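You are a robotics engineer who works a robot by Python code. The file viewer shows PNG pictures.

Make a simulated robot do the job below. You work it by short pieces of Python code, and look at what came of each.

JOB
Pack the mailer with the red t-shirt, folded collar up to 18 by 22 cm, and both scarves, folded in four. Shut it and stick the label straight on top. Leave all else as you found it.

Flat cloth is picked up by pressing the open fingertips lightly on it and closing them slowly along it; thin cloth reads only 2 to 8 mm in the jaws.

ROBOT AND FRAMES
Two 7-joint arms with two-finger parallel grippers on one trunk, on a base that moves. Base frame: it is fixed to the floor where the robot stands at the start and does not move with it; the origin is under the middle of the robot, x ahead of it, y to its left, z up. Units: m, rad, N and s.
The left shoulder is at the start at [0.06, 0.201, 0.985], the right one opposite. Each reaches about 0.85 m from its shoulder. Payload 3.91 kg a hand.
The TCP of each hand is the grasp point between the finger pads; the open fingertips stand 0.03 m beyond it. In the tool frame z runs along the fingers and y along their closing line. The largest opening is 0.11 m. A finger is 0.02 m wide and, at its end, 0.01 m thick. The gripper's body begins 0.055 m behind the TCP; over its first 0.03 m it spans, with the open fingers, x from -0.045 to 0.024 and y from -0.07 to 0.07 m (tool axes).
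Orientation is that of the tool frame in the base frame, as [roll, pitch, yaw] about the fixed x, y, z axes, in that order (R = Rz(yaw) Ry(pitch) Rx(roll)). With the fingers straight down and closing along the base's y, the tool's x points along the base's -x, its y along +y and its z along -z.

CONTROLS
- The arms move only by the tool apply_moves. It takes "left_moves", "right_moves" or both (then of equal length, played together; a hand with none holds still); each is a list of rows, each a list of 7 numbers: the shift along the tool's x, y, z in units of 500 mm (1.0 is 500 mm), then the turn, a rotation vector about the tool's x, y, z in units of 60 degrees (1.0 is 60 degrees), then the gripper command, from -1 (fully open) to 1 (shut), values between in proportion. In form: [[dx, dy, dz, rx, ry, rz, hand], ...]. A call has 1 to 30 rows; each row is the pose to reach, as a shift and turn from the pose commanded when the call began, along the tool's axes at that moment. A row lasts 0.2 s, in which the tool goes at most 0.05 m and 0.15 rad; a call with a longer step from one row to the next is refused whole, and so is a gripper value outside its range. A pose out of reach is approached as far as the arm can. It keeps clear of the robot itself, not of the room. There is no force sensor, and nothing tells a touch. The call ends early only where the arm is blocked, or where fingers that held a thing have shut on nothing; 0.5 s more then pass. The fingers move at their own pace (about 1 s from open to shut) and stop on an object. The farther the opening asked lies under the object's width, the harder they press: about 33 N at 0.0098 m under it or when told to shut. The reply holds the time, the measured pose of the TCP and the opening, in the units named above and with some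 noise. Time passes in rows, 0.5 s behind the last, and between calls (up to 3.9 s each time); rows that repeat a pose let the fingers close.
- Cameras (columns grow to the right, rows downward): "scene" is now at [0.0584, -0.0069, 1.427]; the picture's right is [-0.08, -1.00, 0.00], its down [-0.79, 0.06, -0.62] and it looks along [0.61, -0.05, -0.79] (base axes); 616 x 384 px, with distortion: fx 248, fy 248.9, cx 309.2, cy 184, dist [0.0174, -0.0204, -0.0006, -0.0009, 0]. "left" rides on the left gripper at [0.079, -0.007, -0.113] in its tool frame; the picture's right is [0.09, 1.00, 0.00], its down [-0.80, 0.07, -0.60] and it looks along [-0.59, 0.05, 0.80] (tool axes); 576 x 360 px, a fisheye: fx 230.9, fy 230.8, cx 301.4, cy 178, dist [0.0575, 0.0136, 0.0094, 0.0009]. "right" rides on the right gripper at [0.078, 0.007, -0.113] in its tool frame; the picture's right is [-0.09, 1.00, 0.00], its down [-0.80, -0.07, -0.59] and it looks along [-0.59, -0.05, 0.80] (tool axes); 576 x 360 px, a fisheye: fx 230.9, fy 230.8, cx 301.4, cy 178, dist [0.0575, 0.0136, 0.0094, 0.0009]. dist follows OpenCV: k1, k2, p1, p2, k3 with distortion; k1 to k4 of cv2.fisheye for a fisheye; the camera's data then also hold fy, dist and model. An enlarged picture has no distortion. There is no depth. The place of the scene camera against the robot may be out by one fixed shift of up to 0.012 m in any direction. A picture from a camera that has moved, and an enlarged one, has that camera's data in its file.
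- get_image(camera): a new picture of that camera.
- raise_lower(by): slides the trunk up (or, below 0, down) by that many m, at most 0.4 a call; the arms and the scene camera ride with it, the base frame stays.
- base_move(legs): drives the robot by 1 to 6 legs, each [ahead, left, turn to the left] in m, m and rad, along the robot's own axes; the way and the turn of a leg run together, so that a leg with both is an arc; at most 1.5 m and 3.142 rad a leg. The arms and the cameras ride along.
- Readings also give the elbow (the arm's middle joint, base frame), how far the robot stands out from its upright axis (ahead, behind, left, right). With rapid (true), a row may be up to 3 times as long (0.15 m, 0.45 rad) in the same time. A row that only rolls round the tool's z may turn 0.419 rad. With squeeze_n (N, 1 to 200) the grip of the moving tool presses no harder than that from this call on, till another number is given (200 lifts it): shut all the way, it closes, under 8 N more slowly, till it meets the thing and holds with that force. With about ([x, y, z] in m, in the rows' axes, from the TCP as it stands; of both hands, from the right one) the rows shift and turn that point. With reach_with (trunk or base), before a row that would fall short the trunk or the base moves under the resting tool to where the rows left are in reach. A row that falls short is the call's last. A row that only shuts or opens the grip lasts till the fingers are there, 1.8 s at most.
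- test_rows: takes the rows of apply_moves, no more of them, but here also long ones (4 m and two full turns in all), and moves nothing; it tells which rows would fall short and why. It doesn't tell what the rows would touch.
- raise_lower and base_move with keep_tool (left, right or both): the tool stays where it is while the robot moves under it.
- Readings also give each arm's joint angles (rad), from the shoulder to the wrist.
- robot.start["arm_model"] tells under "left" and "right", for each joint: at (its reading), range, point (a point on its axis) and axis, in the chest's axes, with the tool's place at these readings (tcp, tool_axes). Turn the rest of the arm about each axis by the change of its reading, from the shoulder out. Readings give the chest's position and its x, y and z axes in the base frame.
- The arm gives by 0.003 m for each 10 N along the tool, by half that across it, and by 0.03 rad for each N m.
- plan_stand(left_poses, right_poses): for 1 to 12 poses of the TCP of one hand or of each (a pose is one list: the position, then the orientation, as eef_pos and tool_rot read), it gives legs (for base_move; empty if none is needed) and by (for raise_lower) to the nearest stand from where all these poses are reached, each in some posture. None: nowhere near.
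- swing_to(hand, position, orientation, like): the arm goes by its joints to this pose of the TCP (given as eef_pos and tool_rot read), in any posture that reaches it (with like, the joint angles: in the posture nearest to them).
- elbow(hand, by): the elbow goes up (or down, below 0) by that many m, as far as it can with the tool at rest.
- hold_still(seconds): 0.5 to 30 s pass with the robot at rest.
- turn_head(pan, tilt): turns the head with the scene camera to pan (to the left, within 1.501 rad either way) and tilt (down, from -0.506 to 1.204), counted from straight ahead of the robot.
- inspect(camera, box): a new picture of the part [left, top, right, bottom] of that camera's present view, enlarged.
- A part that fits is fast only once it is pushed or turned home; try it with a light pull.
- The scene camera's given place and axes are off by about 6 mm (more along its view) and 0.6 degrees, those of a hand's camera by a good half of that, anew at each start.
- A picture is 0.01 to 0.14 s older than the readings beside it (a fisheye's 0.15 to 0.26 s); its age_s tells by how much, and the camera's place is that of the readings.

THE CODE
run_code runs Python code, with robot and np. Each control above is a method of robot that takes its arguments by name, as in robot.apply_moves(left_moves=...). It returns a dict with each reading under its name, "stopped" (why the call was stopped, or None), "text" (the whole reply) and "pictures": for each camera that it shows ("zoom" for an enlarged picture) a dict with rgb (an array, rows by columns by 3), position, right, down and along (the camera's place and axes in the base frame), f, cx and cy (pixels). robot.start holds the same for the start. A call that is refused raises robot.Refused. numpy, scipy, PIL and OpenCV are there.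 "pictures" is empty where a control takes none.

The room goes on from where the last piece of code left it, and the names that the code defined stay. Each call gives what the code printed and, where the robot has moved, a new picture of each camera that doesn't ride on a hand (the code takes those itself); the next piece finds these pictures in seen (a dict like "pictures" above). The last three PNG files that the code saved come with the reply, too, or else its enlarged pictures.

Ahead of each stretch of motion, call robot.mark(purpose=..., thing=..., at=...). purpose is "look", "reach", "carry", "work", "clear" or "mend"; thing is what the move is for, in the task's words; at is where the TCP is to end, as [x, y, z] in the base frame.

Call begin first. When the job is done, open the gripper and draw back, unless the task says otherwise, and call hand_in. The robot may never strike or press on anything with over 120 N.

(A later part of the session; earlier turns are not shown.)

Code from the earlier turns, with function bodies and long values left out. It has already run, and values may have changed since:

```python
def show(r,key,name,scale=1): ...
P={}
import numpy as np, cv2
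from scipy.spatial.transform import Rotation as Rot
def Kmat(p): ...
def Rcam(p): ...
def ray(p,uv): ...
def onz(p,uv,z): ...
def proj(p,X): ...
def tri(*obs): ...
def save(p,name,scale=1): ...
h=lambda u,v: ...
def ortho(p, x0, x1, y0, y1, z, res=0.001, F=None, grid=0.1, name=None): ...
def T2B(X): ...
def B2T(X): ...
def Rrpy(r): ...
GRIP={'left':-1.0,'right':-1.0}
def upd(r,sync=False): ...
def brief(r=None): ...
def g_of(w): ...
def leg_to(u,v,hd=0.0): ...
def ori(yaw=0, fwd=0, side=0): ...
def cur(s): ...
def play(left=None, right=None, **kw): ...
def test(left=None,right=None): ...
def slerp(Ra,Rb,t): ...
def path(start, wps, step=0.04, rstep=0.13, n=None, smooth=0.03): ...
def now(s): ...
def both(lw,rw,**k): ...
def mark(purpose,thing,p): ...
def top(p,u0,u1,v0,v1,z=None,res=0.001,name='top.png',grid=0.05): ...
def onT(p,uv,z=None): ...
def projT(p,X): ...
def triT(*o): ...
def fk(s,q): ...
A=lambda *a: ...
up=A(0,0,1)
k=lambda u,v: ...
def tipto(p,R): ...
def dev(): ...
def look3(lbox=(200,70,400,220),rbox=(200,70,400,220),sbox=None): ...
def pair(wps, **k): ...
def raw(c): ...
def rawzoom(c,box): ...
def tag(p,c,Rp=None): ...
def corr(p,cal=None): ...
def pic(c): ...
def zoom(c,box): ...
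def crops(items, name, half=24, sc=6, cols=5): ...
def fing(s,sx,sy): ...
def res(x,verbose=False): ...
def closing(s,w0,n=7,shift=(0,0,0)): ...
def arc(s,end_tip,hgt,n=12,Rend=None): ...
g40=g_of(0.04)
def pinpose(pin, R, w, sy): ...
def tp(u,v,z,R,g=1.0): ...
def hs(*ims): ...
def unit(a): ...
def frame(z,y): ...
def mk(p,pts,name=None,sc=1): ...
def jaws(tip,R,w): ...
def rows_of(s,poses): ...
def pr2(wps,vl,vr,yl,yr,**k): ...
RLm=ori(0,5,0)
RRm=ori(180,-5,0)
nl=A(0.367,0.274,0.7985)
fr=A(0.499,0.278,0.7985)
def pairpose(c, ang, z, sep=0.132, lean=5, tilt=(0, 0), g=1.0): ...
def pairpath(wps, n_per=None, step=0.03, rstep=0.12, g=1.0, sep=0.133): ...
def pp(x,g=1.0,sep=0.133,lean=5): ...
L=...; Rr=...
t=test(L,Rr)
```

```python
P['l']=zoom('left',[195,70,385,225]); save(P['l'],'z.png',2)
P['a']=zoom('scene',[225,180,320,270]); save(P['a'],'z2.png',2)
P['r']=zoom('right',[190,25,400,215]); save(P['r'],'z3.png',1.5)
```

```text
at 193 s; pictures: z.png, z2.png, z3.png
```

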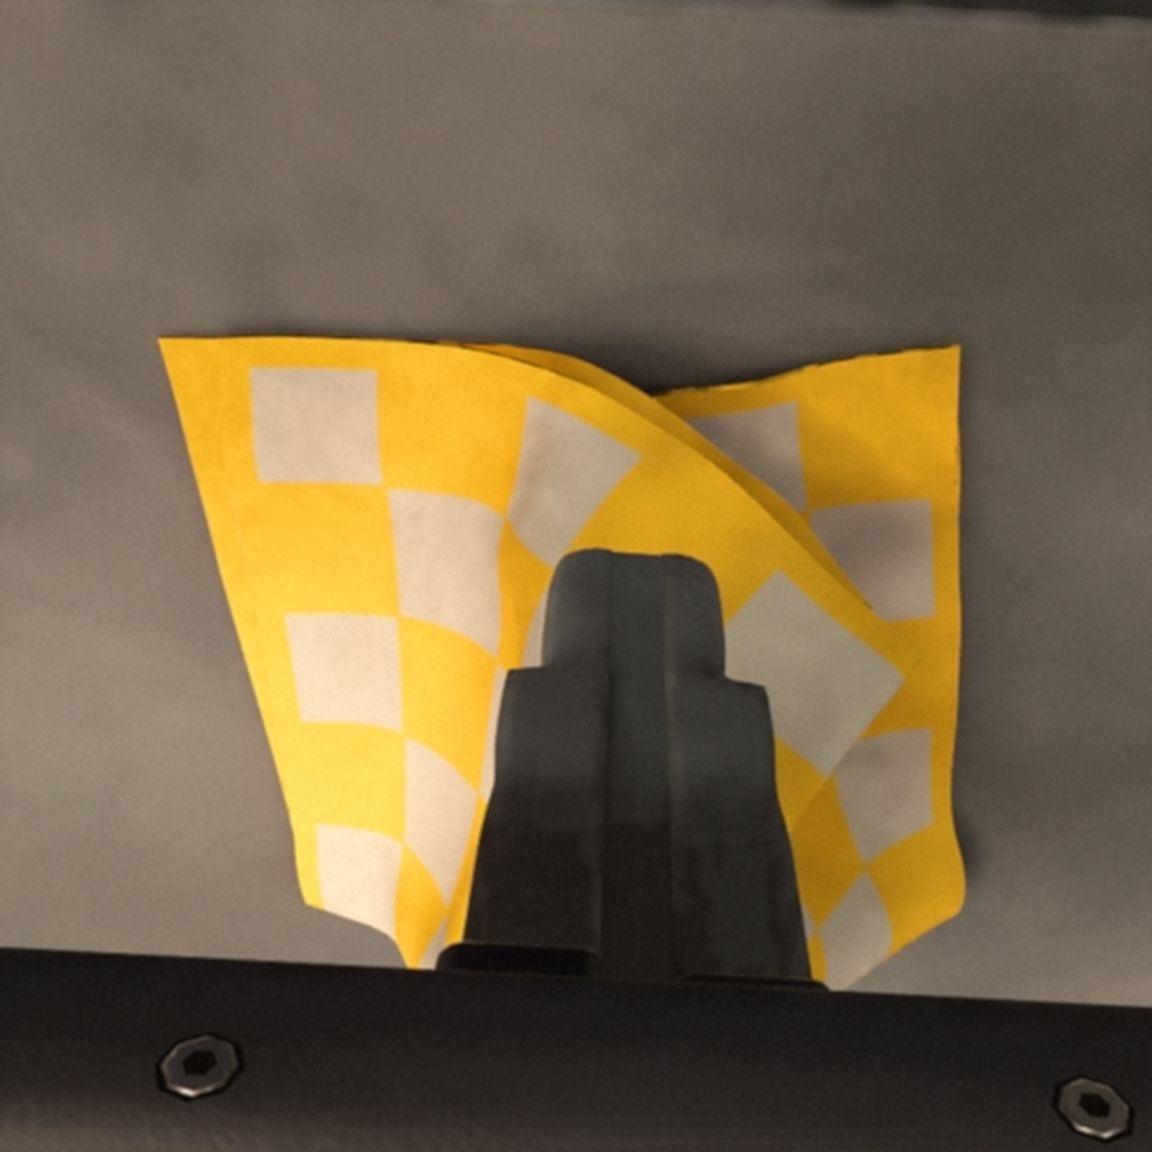

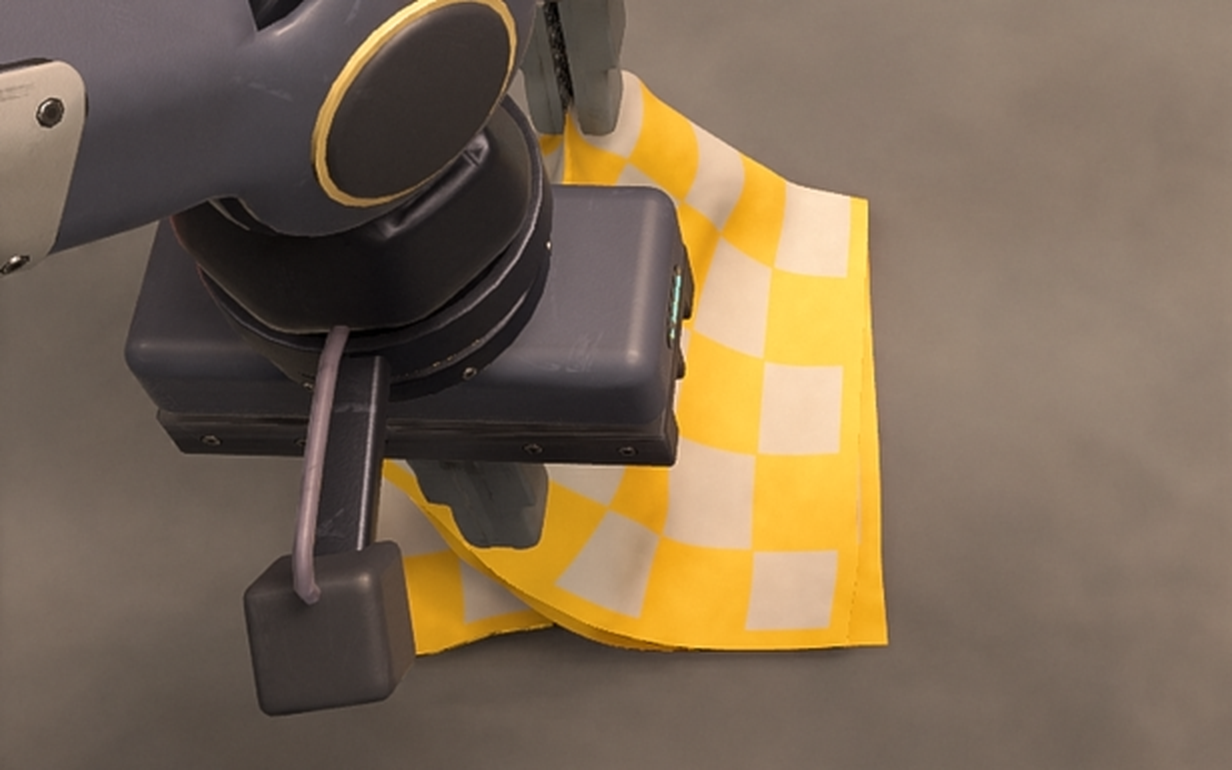

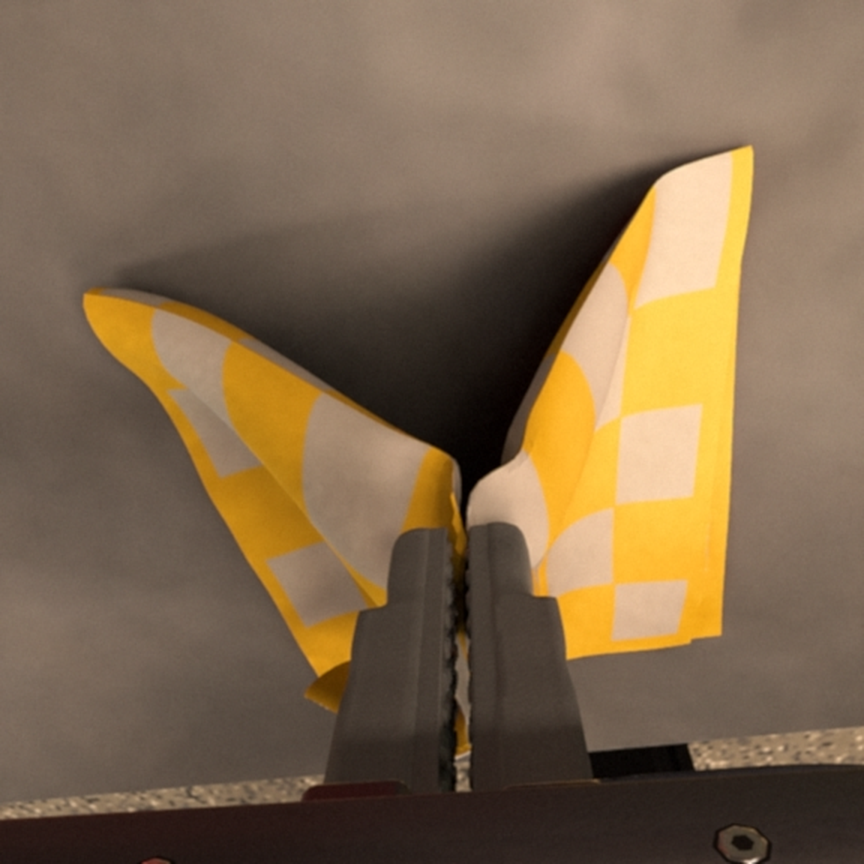

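```python
l,a,r=P['l'],P['a'],P['r']; k15=lambda u,v:((u+0.5)/1.5-0.5,(v+0.5)/1.5-0.5)
print('c3 a',triT((l,h(641,456)),(a,h(556,585))))
print('c3 b',triT((l,h(528,398)),(a,h(642,617))))
print('c3 c',triT((l,h(507,520)),(a,h(659,534))))
print('end',triT((l,h(159,338)),(a,h(888,644)),(r,k15(721,635))))
for px in((904,679),(925,670),(935,690),(915,650)): print('crest',px,triT((l,h(*px)),(r,k15(305,692))))
print('c5 a',triT((l,h(780,571)),(a,h(424,503))))
for zz in(0.83,0.84,0.85,0.86,0.87): print(zz,onT(l,[h(780,571),h(904,679),h(826,778)],zz).round(3).tolist())
save(zoom('left',[310,140,370,205]),'z.png',1.5)
save(zoom('right',[240,160,290,210]),'z2.png',1.5)
save(zoom('scene',[222,215,272,265]),'z3.png',1.5)
```

```text
c3 a (array([0.383 , 0.2772, 0.8448]), [0.0006, 0.0006])
c3 b (array([0.3857, 0.2552, 0.817 ]), [0.0007, 0.0007])
c3 c (array([0.4084, 0.251 , 0.8253]), [0.0003, 0.0003])
end (array([0.3835, 0.18  , 0.8013]), [0.0006, 0.0012, 0.0008])
crest (904, 679) (array([0.4231, 0.3301, 0.8552]), [0.0005, 0.0005])
crest (925, 670) (array([0.4214, 0.3324, 0.8537]), [0.0011, 0.0011])
crest (935, 690) (array([0.4235, 0.3328, 0.8566]), [0.0026, 0.0026])
crest (915, 650) (array([0.4192, 0.3319, 0.8509]), [0.0003, 0.0003])
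c5 a (array([0.3692, 0.298 , 0.9127]), [0.0052, 0.0052])
0.83 [[0.415, 0.307, 0.83], [0.442, 0.337, 0.83], [0.471, 0.323, 0.83]]
0.84 [[0.409, 0.305, 0.84], [0.434, 0.334, 0.84], [0.462, 0.321, 0.84]]
0.85 [[0.403, 0.304, 0.85], [0.427, 0.331, 0.85], [0.453, 0.319, 0.85]]
0.86 [[0.397, 0.302, 0.86], [0.419, 0.328, 0.86], [0.445, 0.317, 0.86]]
0.87 [[0.391, 0.301, 0.87], [0.412, 0.325, 0.87], [0.436, 0.315, 0.87]]
at 193 s; pictures: z.png, z2.png, z3.png
```

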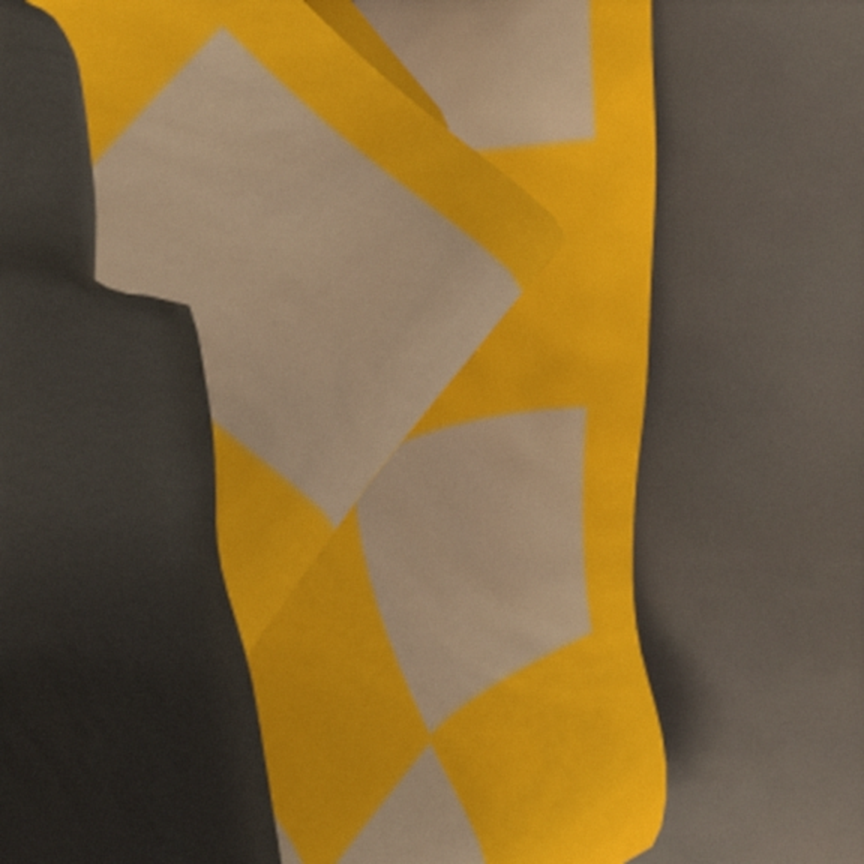

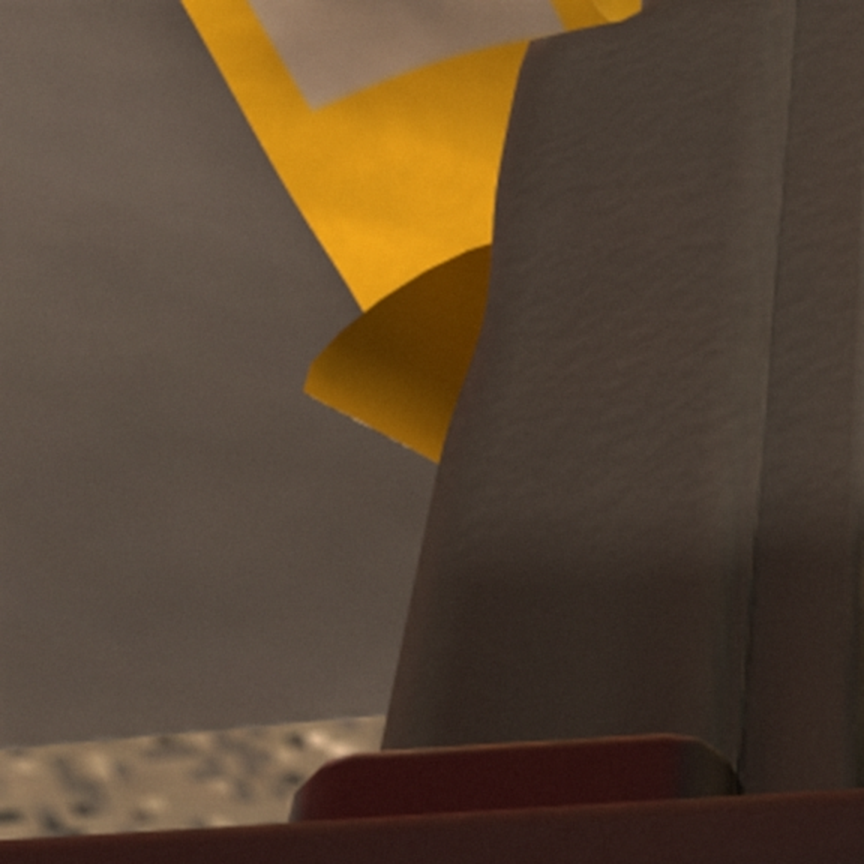

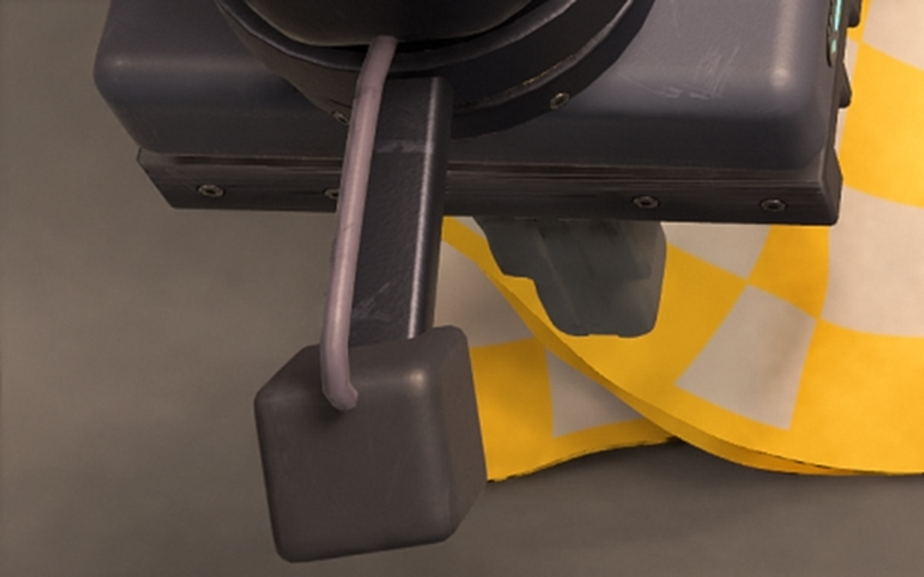

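```python
GRIP['left']=1.0
Rq=ori(0,0,-55); g55=g_of(0.055); tq=A(0.4235,0.3105,0.848)
L=path(now('left'),[tp(0.372,0.33,0.915,ori(0,3,-20),g40),tp(0.405,0.385,0.90,Rq,g55),tp(*(tq-0.045*Rq[:,2]),Rq,g55)],step=0.025,smooth=0.012)
t=test(L+[tp(*tq,Rq,g55)])
if 'every row' in t['text']:
    mark('mend','yellow scarf',tipto(tq,Rq)); play(L); brief()
    p=zoom('left',[180,60,400,220]); mk(p,jaws(tq,Rq,0.055),'z.png',2); P['l']=p
    p=zoom('scene',[200,185,310,270]); mk(p,jaws(tq,Rq,0.055),'z2.png',2); P['a']=p
```

```text
every row is in reach
t 195.1 stopped None
left T [0.4228 0.3719 0.8913] w 0.0557 z [ 0.   -0.82 -0.57] y [ 0.    0.57 -0.82] elb [0.28 0.44 1.27] q [-0.16  0.51 -0.79  2.    0.86  1.35 -1.09]
right T [0.5054 0.2724 0.9457] w 0.0028 z [-0.09 -0.   -1.  ] y [-0.04 -1.    0.  ] elb [0.36 0.01 1.21] q [-0.45  0.96  0.5   1.2  -0.58  1.43 -2.08]
base T [0.0584 0.1612] head -0.003 chest z 0.9839
at 195 s; pictures: scene, z.png, z2.png
```

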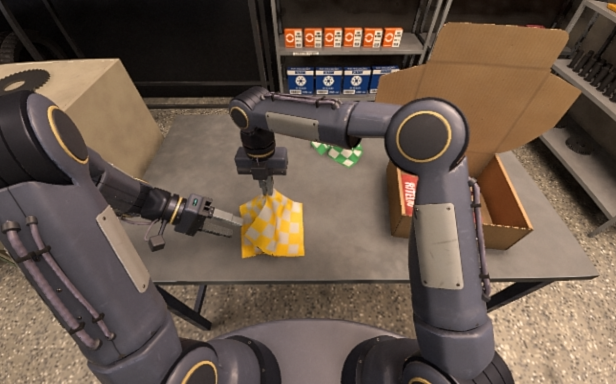

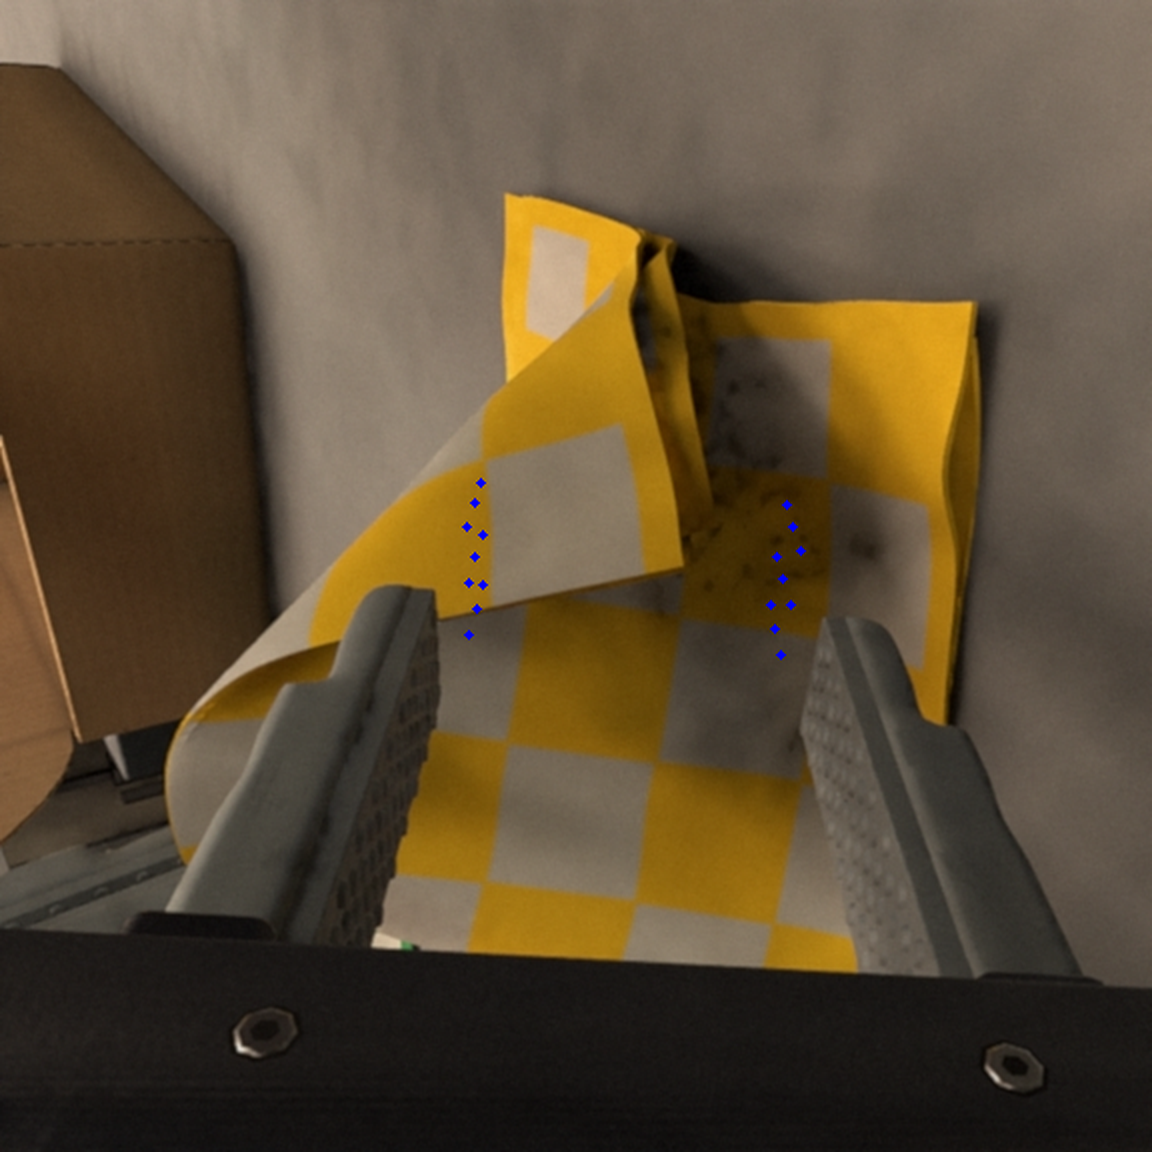

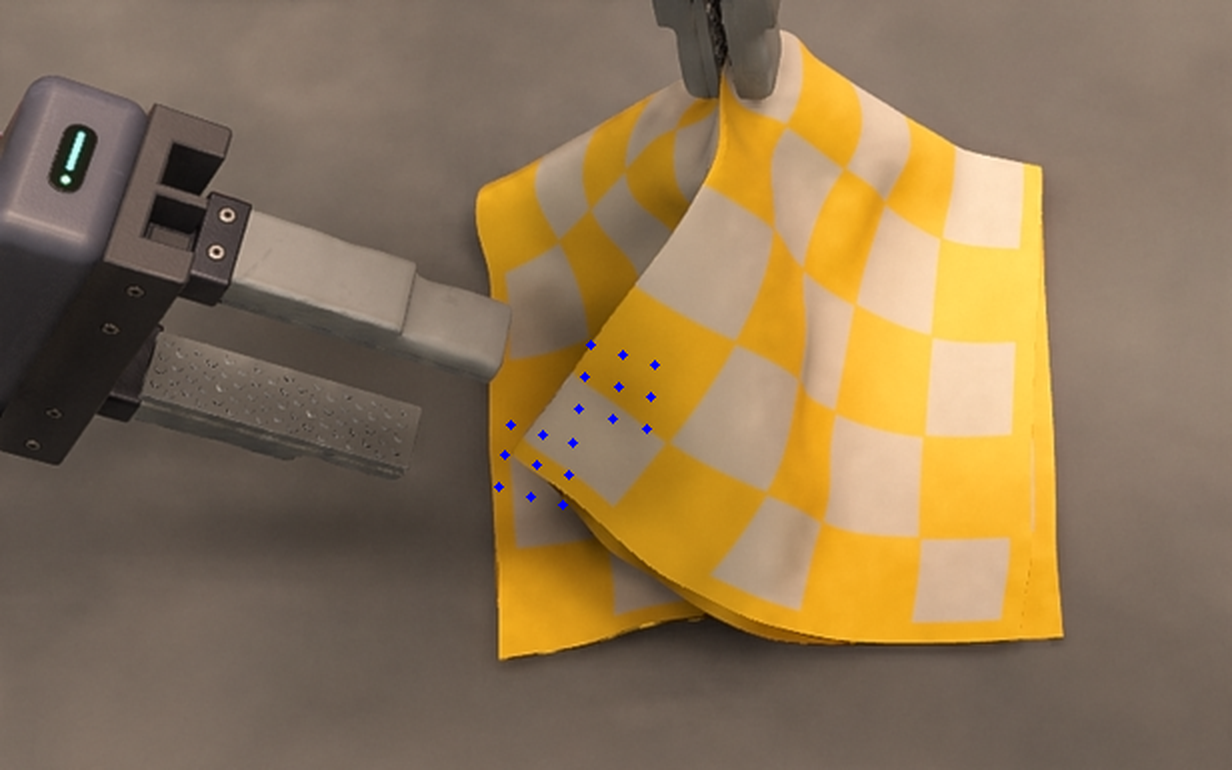

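```python
tq=A(0.4215,0.307,0.846)
L=path(now('left'),[tp(*tq,Rq,g55)],step=0.016)
L+=[tp(*tq,Rq,g_of(w)) for w in(0.04,0.025,0.01)]+[tp(*tq,Rq,1.0)]*2
play(L); dev()
save(zoom('left',[180,60,400,220]),'z.png',1.5); save(zoom('scene',[200,185,310,270]),'z2.png',2)
```

```text
left meas-cmd mm [-0.8  0.6  0.4] tip z 0.8465 w 0.0
right meas-cmd mm [-0.1 -0.2  0.2] tip z 0.9157 w 0.0028
at 198 s; pictures: scene, z.png, z2.png
```

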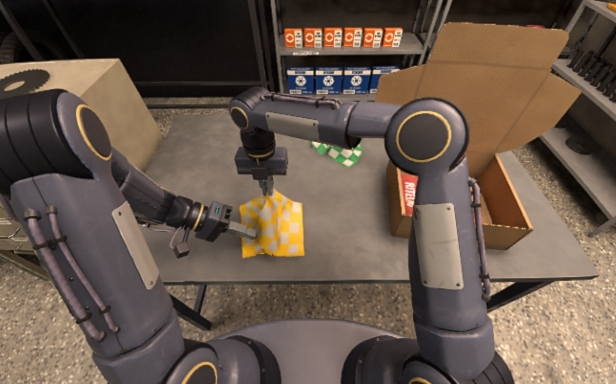

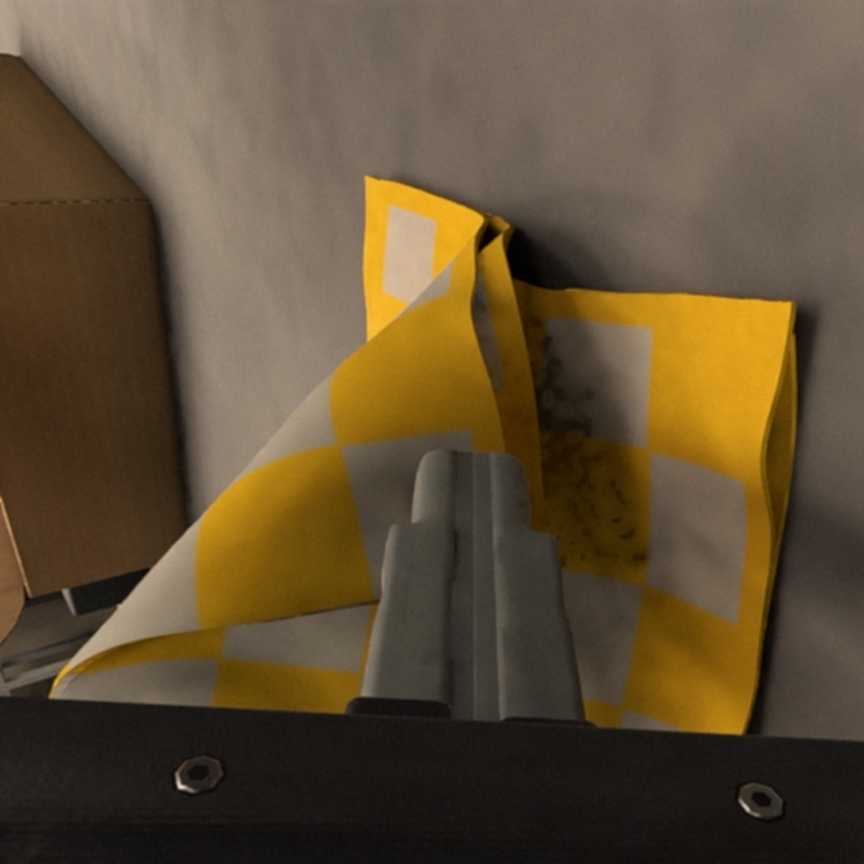

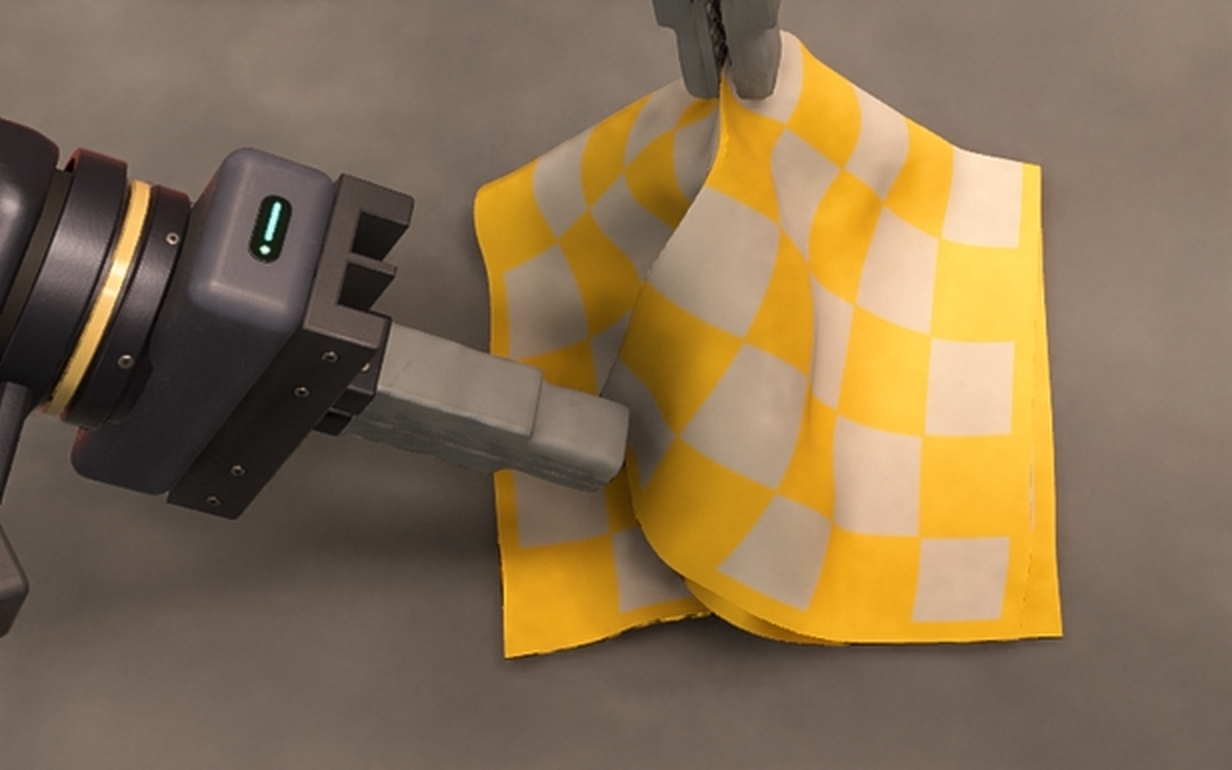

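```python
l,a=P['l'],P['a']
for nm,pa,pl in(('tip',(513,458),(683,567)),('c5b',(523,446),(644,574)),('c5a',(614,505),(621,425)),('cross',(667,442),(487,461)),('c5c',(571,383),(495,603)),('c4',(635,289),(309,645))):
    X,e=triT((a,h(*pa)),(l,h(*pl))); print(nm,X,e,'tool',(Rq.T@(X-tq)).round(3))
```

```text
tip [0.4148 0.3353 0.8549] [0.0014, 0.0014] tool [ 0.007  0.009 -0.028]
c5b [0.4162 0.3317 0.8599] [0.0017, 0.0017] tool [ 0.005  0.003 -0.028]
c5a [0.4021 0.3061 0.8487] [0.0004, 0.0004] tool [ 0.019 -0.003 -0.001]
cross [0.4118 0.2896 0.8666] [0.0002, 0.0002] tool [ 0.01  -0.027  0.002]
c5c [0.4246 0.316  0.879 ] [0.0013, 0.0013] tool [-0.003 -0.022 -0.026]
c4 [0.4373 0.2954 0.9051] [0.0002, 0.0002] tool [-0.016 -0.055 -0.024]
at 198 s; pictures: none, as the robot has not moved
```

```python
Rq2=frame([-0.44,-0.80,-0.42],[0.825,-0.225,-0.518]); print(Rq2)
g44=g_of(0.044); tq2=A(0.415,0.335,0.857)+0.018*unit([0.0098,-0.0193,0.024])+0.024*Rq2[:,2]
L=path(now('left'),[tp(*(tq-0.05*Rq[:,2]),Rq,g_of(0.02)),tp(*(tq2-0.06*Rq2[:,2]),Rq2,g44)],step=0.02,smooth=0.008)
t=test(L+[tp(*tq2,Rq2,g44)])
if 'every row' in t['text']:
    mark('mend','yellow scarf',tipto(tq2,Rq2)); play(L); brief()
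    p=zoom('left',[180,60,400,220]); mk(p,jaws(tq2,Rq2,0.044),'z.png',2); P['l']=p
    p=zoom('scene',[200,185,310,270]); mk(p,jaws(tq2,Rq2,0.044),'z2.png',2); P['a']=p
```

```text
[[-0.3186  0.8407 -0.4378]
 [ 0.572  -0.1978 -0.796 ]
 [-0.7558 -0.504  -0.4179]]
every row is in reach
t 202.0 stopped None
left T [0.4487 0.3769 0.8981] w 0.0451 z [-0.44 -0.8  -0.41] y [ 0.84 -0.2  -0.5 ] elb [0.34 0.47 1.22] q [ 0.08  0.72 -0.44  1.59  0.6   1.72 -2.09]
right T [0.5056 0.2723 0.9456] w 0.0028 z [-0.09 -0.   -1.  ] y [-0.04 -1.    0.  ] elb [0.36 0.01 1.21] q [-0.45  0.96  0.5   1.2  -0.58  1.43 -2.08]
base T [0.0584 0.1612] head -0.003 chest z 0.9838
at 202 s; pictures: scene, z.png, z2.png
```

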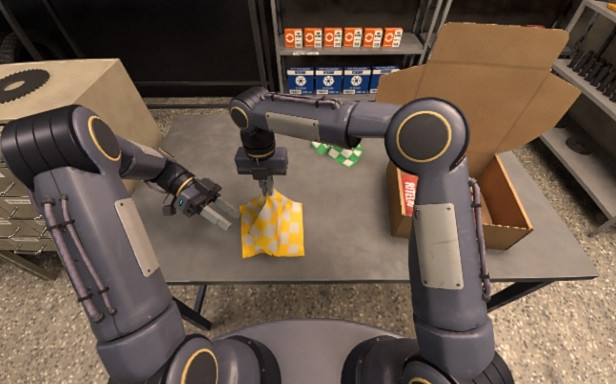

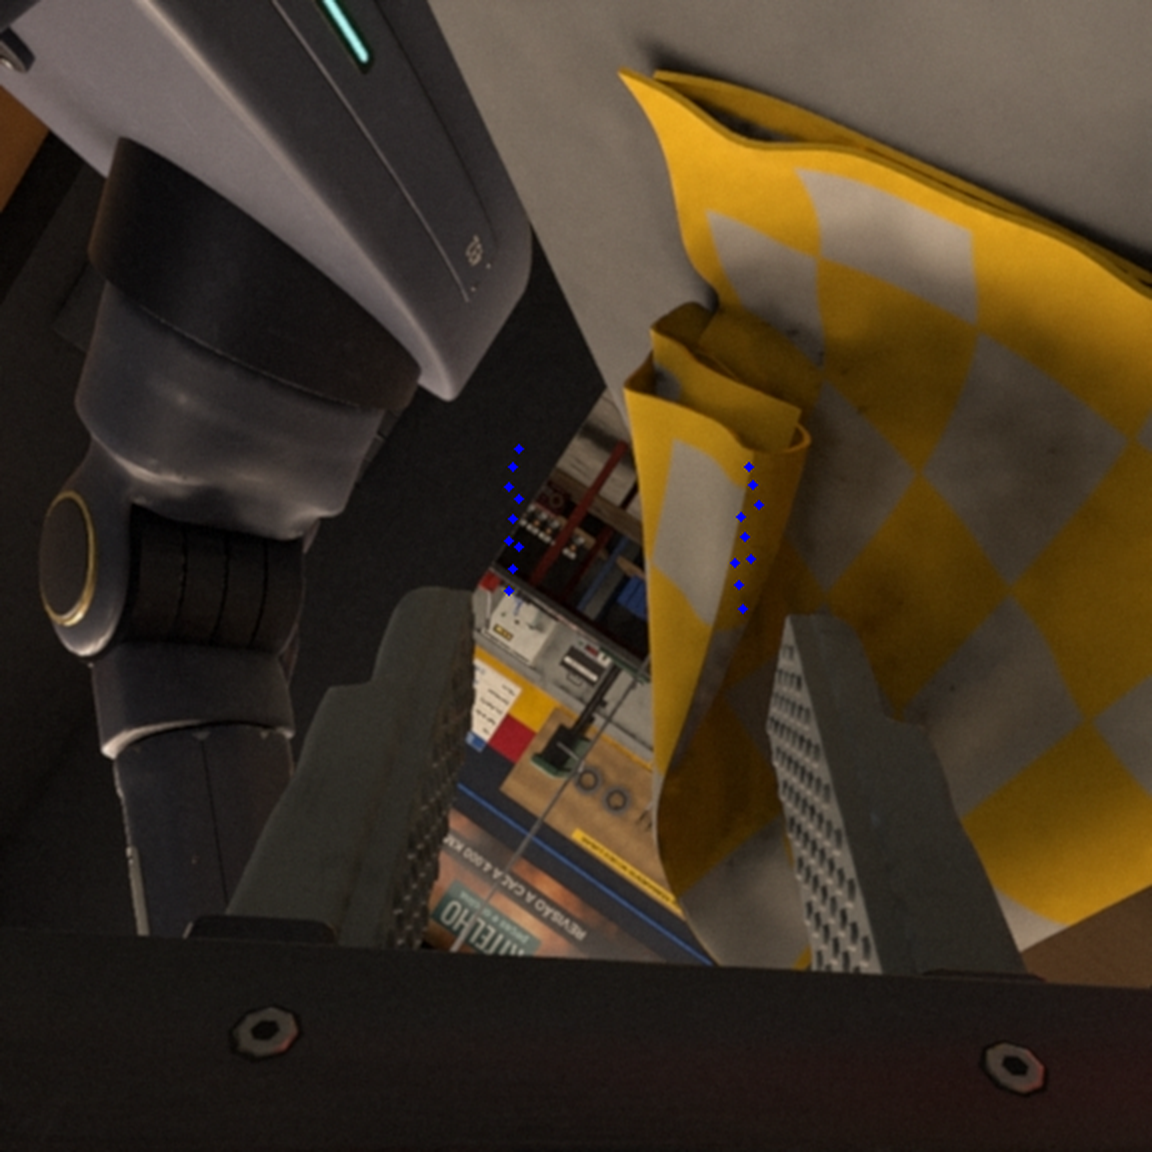

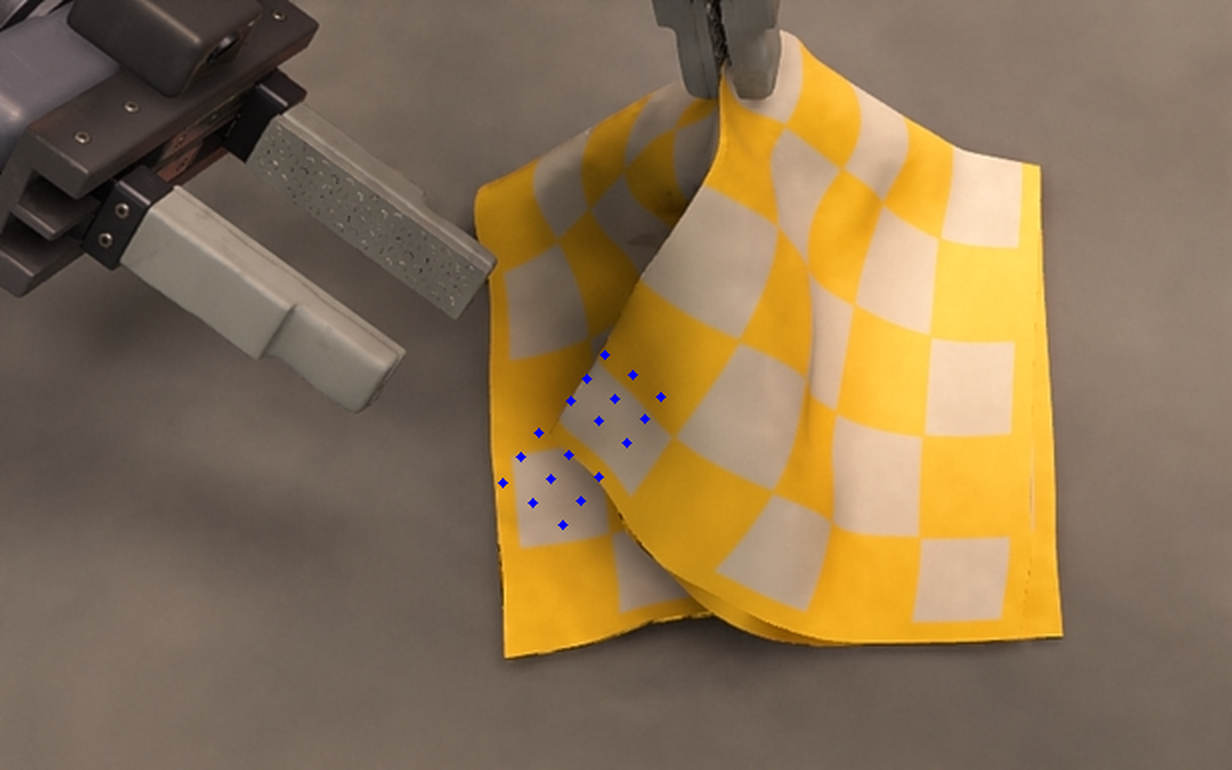

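```python
l,a=P['l'],P['a']
for nm,pa,pl in(('tip',(552,433),(770,452)),('c5b',(561,421),(750,485)),('c5a',(633,494),(674,438)),('cross',(673,438),(650,565)),('c5c',(596,367),(712,625))):
    X,e=triT((a,h(*pa)),(l,h(*pl))); print(nm,X,e,'tool',(Rq2.T@(X-tq2)).round(3))
```

```text
tip [0.4302 0.3283 0.8418] [0.0016, 0.0016] tool [ 0.021  0.022 -0.02 ]
c5b [0.4302 0.3248 0.8478] [0.0011, 0.0011] tool [ 0.014  0.019 -0.019]
c5a [0.4083 0.302  0.8437] [0.0004, 0.0004] tool [0.011 0.008 0.01 ]
cross [0.4146 0.288  0.8656] [0.001, 0.001] tool [-0.015  0.005  0.009]
c5c [0.4357 0.3114 0.8702] [0.0019, 0.0019] tool [-0.012  0.015 -0.02 ]
at 202 s; pictures: none, as the robot has not moved
```

```python
tq3=tq2+Rq2@A(0.001,0.017,0.007)
L=path(now('left'),[tp(*(tq3-0.042*Rq2[:,2]),Rq2,g44),tp(*tq3,Rq2,g44)],step=0.016,smooth=0.004)
L+=[tp(*tq3,Rq2,g_of(w)) for w in(0.03,0.015)]+[tp(*tq3,Rq2,1.0)]*2
play(L); dev(); print(tq3)
save(zoom('left',[200,60,400,220]),'z.png',1.5); save(zoom('scene',[200,185,310,270]),'z2.png',2)
```

```text
left meas-cmd mm [-0.3  0.5  0.4] tip z 0.8484 w 0.0039
right meas-cmd mm [-0.1 -0.2  0.2] tip z 0.9157 w 0.0028
[0.4209 0.2968 0.8481]
at 205 s; pictures: scene, z.png, z2.png
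```

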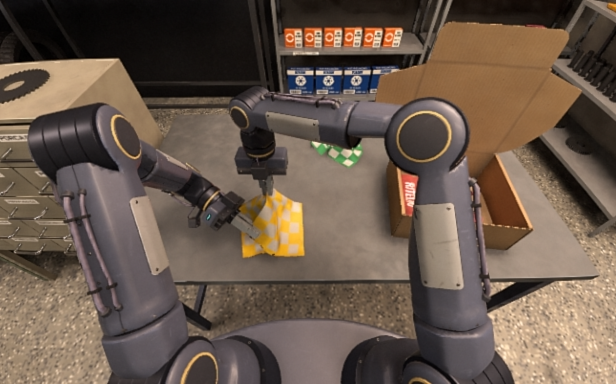

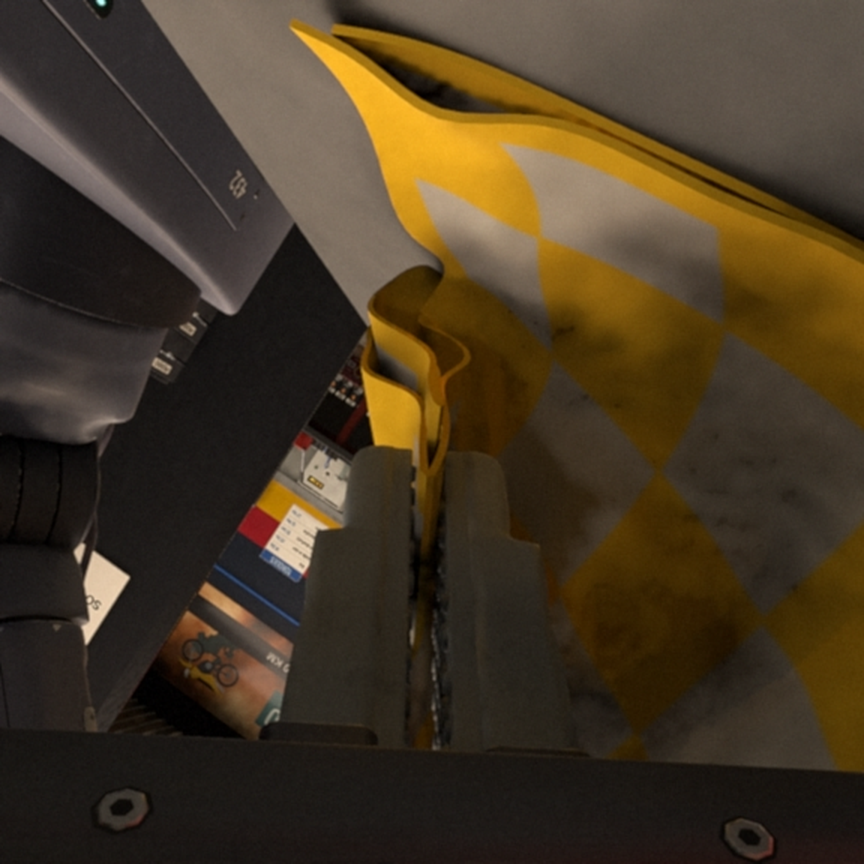

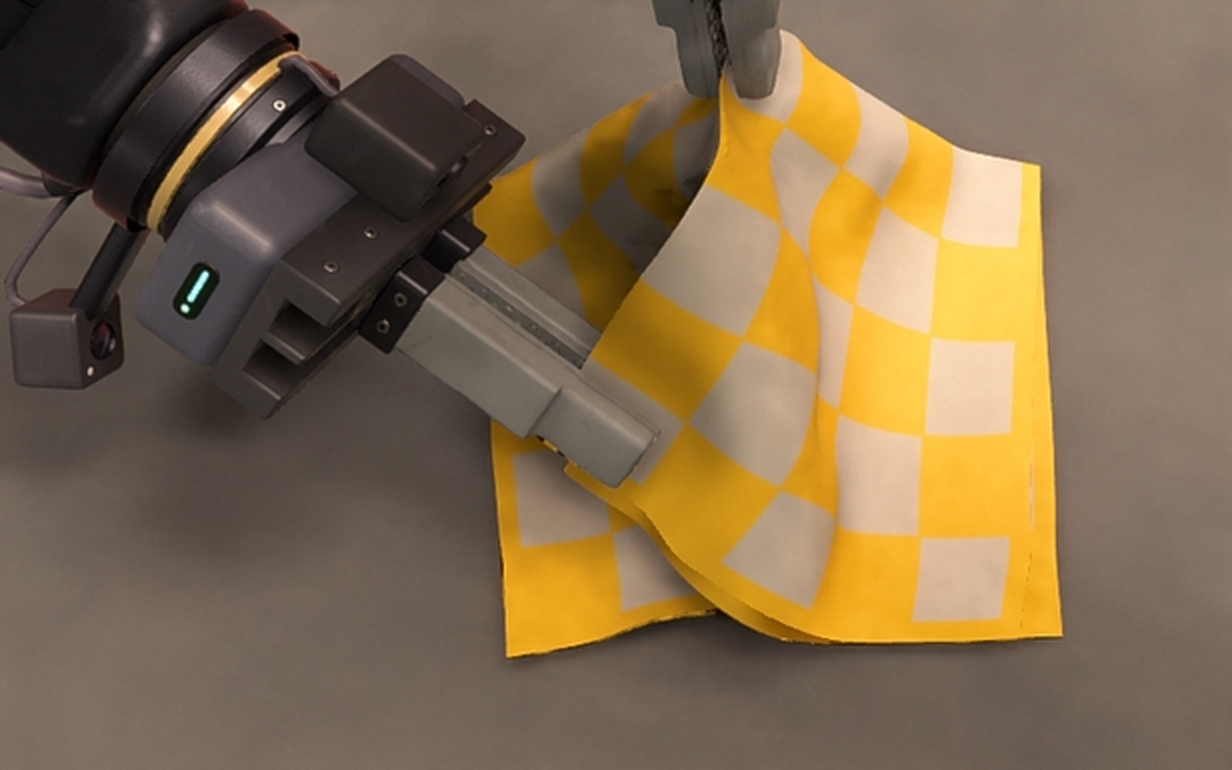

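```python
from scipy.spatial import cKDTree
def boxpts(x0,x1,y0,y1,z0,z1,d=0.008):
    g=[np.linspace(a,b,max(2,int(np.ceil((b-a)/d))+1)) for a,b in((x0,x1),(y0,y1),(z0,z1))]
    X=np.stack(np.meshgrid(*g,indexing='ij'),-1).reshape(-1,3)
    m=np.zeros(len(X),bool)
    for j in range(3): m|=np.isclose(X[:,j],g[j][0])|np.isclose(X[:,j],g[j][-1])
    return X[m]
def cylpts(r,z0,z1):
    th=np.linspace(0,2*np.pi,28,endpoint=False); return np.array([[r*np.cos(t_),r*np.sin(t_),z_] for z_ in np.arange(z0,z1+1e-9,0.01) for t_ in th])
BODY=np.vstack([boxpts(-0.045,0.024,-0.07,0.07,-0.085,-0.055),boxpts(-0.032,0.032,-0.07,0.07,-0.115,-0.085),boxpts(-0.06,-0.03,-0.03,0.03,-0.115,-0.07),
    cylpts(0.045,-0.165,-0.115),cylpts(0.065,-0.255,-0.165),boxpts(0.06,0.10,-0.027,0.027,-0.14,-0.095)])
def handpts(pose,fingers=True):
    p,R,g=pose; w=(1-g)/2*0.11; X=[BODY]
    if fingers:
        for sy in(-1,1):
            for (t0,z0,z1) in((0.01,0.005,0.03),(0.016,-0.055,0.005)):
                y=sorted([sy*w/2,sy*(w/2+t0)]); X.append(boxpts(-0.01,0.01,y[0],y[1],z0,z1,0.005))
    return np.vstack(X)@R.T+p
def gap(L,Rr): return np.array([cKDTree(handpts(a)).query(handpts(b))[0].min() for a,b in zip(L,Rr)]).round(3)
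def pp2(x,g=1.0,sep=0.125,lean=7,dzl=-0.008):
    l,r=pp(x,g,sep,lean); return (l[0]+A(0,0,dzl),l[1],g),r
w1=pp2([0.46,0.28,0.96,-30,0],lean=14,sep=0.12); w2=pp2([0.44,0.22,1.03,-65,0],lean=8); w3=pp2([0.385,0.12,1.035,-98.5,0])
w1=(w1[0],tp(*(w1[1][0]+0.03*w1[1][1][:,2]),ori(155,-5,0)))
L,Rr=both([w1[0],w2[0],w3[0]],[w1[1],w2[1],w3[1]],step=0.025,rstep=0.11)
# keep the tips at most 0.126 apart
tips=lambda S:np.array([p+0.03*R[:,2] for p,R,g in S])
print(len(L),gap(L,Rr),np.linalg.norm(tips(L)-tips(Rr),axis=1).round(3))
t=test(L,Rr)
```

```text
24 [0.044 0.041 0.041 0.042 0.044 0.048 0.054 0.061 0.063 0.064 0.063 0.062 0.059 0.059 0.057 0.056 0.055 0.054 0.052 0.048 0.044 0.039 0.035 0.031] [0.112 0.115 0.118 0.121 0.124 0.126 0.128 0.13  0.134 0.138 0.143 0.148 0.152 0.152 0.15  0.149 0.149 0.15  0.149 0.145 0.139 0.134 0.129 0.125]
every row is in reach
at 205 s; pictures: scene
```

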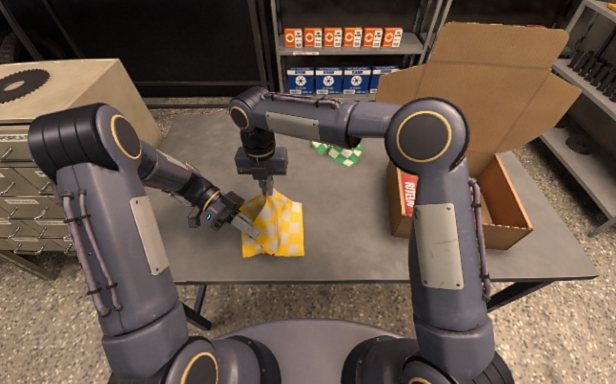

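```python
def sync(W,step=0.025,rstep=0.11,sm=0.6):
    # W: list of (left pose, right pose); both hands share one path parameter; fingertips are interpolated
    W=[(now('left'),now('right'))]+list(W); tip=lambda q:q[0]+0.03*q[1][:,2]
    d=[max(max(np.linalg.norm(b[j][0]-a[j][0])/step,np.linalg.norm(Rot.from_matrix(a[j][1].T@b[j][1]).as_rotvec())/rstep) for j in(0,1)) for a,b in zip(W[:-1],W[1:])]
    S=np.r_[0,np.cumsum(np.maximum(d,1e-3))]; N=int(np.ceil(S[-1])); out=([],[])
    def at(s,j):
        i=min(np.searchsorted(S,s,side='right')-1,len(W)-2); t=(s-S[i])/(S[i+1]-S[i]); a,b=W[i][j],W[i+1][j]
        return tip(a)*(1-t)+tip(b)*t,slerp(a[1],b[1],t),a[2]*(1-t)+b[2]*t
    for k_ in range(1,N+1):
        s=min(S[-1]*k_/N,S[-1]); w=min(sm,s,S[-1]-s)
        for j in(0,1):
            _,R,g=at(s,j); x=np.mean([at(min(max(s+w*e,0),S[-1]),j)[0] for e in np.linspace(-1,1,5)],0); out[j].append((tipto(x,R),R,g))
    return out
L,Rr=sync([w1,w2,w3])
print(len(L),gap(L,Rr),np.linalg.norm(tips(L)-tips(Rr),axis=1).round(3))
t=test(L,Rr)
if 'every row' in t['text'] and gap(L,Rr).min()>0.015:
    mark('work','yellow scarf',L[-1][0]); play(L,Rr); brief()
    save(np.vstack([pic('left')['rgb'],pic('right')['rgb']]),'lr.png',1.5)
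    save(zoom('scene',[250,130,420,290]),'z.png',2)
```

```text
25 [0.039 0.033 0.027 0.023 0.02  0.019 0.019 0.024 0.028 0.029 0.029 0.03  0.03  0.028 0.027 0.027 0.028 0.03  0.033 0.032 0.029 0.028 0.028 0.029 0.031] [0.108 0.108 0.107 0.107 0.108 0.109 0.109 0.111 0.112 0.114 0.116 0.118 0.119 0.118 0.117 0.117 0.118 0.121 0.124 0.123 0.121 0.12  0.12  0.122 0.125]
every row is in reach
t 211.0 stopped None
left T [0.394  0.1843 1.0569] w 0.0039 z [-0.02 -0.12 -0.99] y [ 0.99 -0.15 -0.  ] elb [0.16 0.41 1.32] q [-0.97  0.26 -0.32  1.72 -0.09  1.33 -1.03]
right T [0.3752 0.0539 1.0648] w 0.0028 z [ 0.01  0.12 -0.99] y [-0.99  0.15  0.  ] elb [ 0.12 -0.15  1.3 ] q [-0.3   0.02  0.26  1.86 -0.21  1.38 -0.81]
base T [0.0584 0.1612] head -0.003 chest z 0.9839
at 212 s; pictures: scene, lr.png, z.png
```

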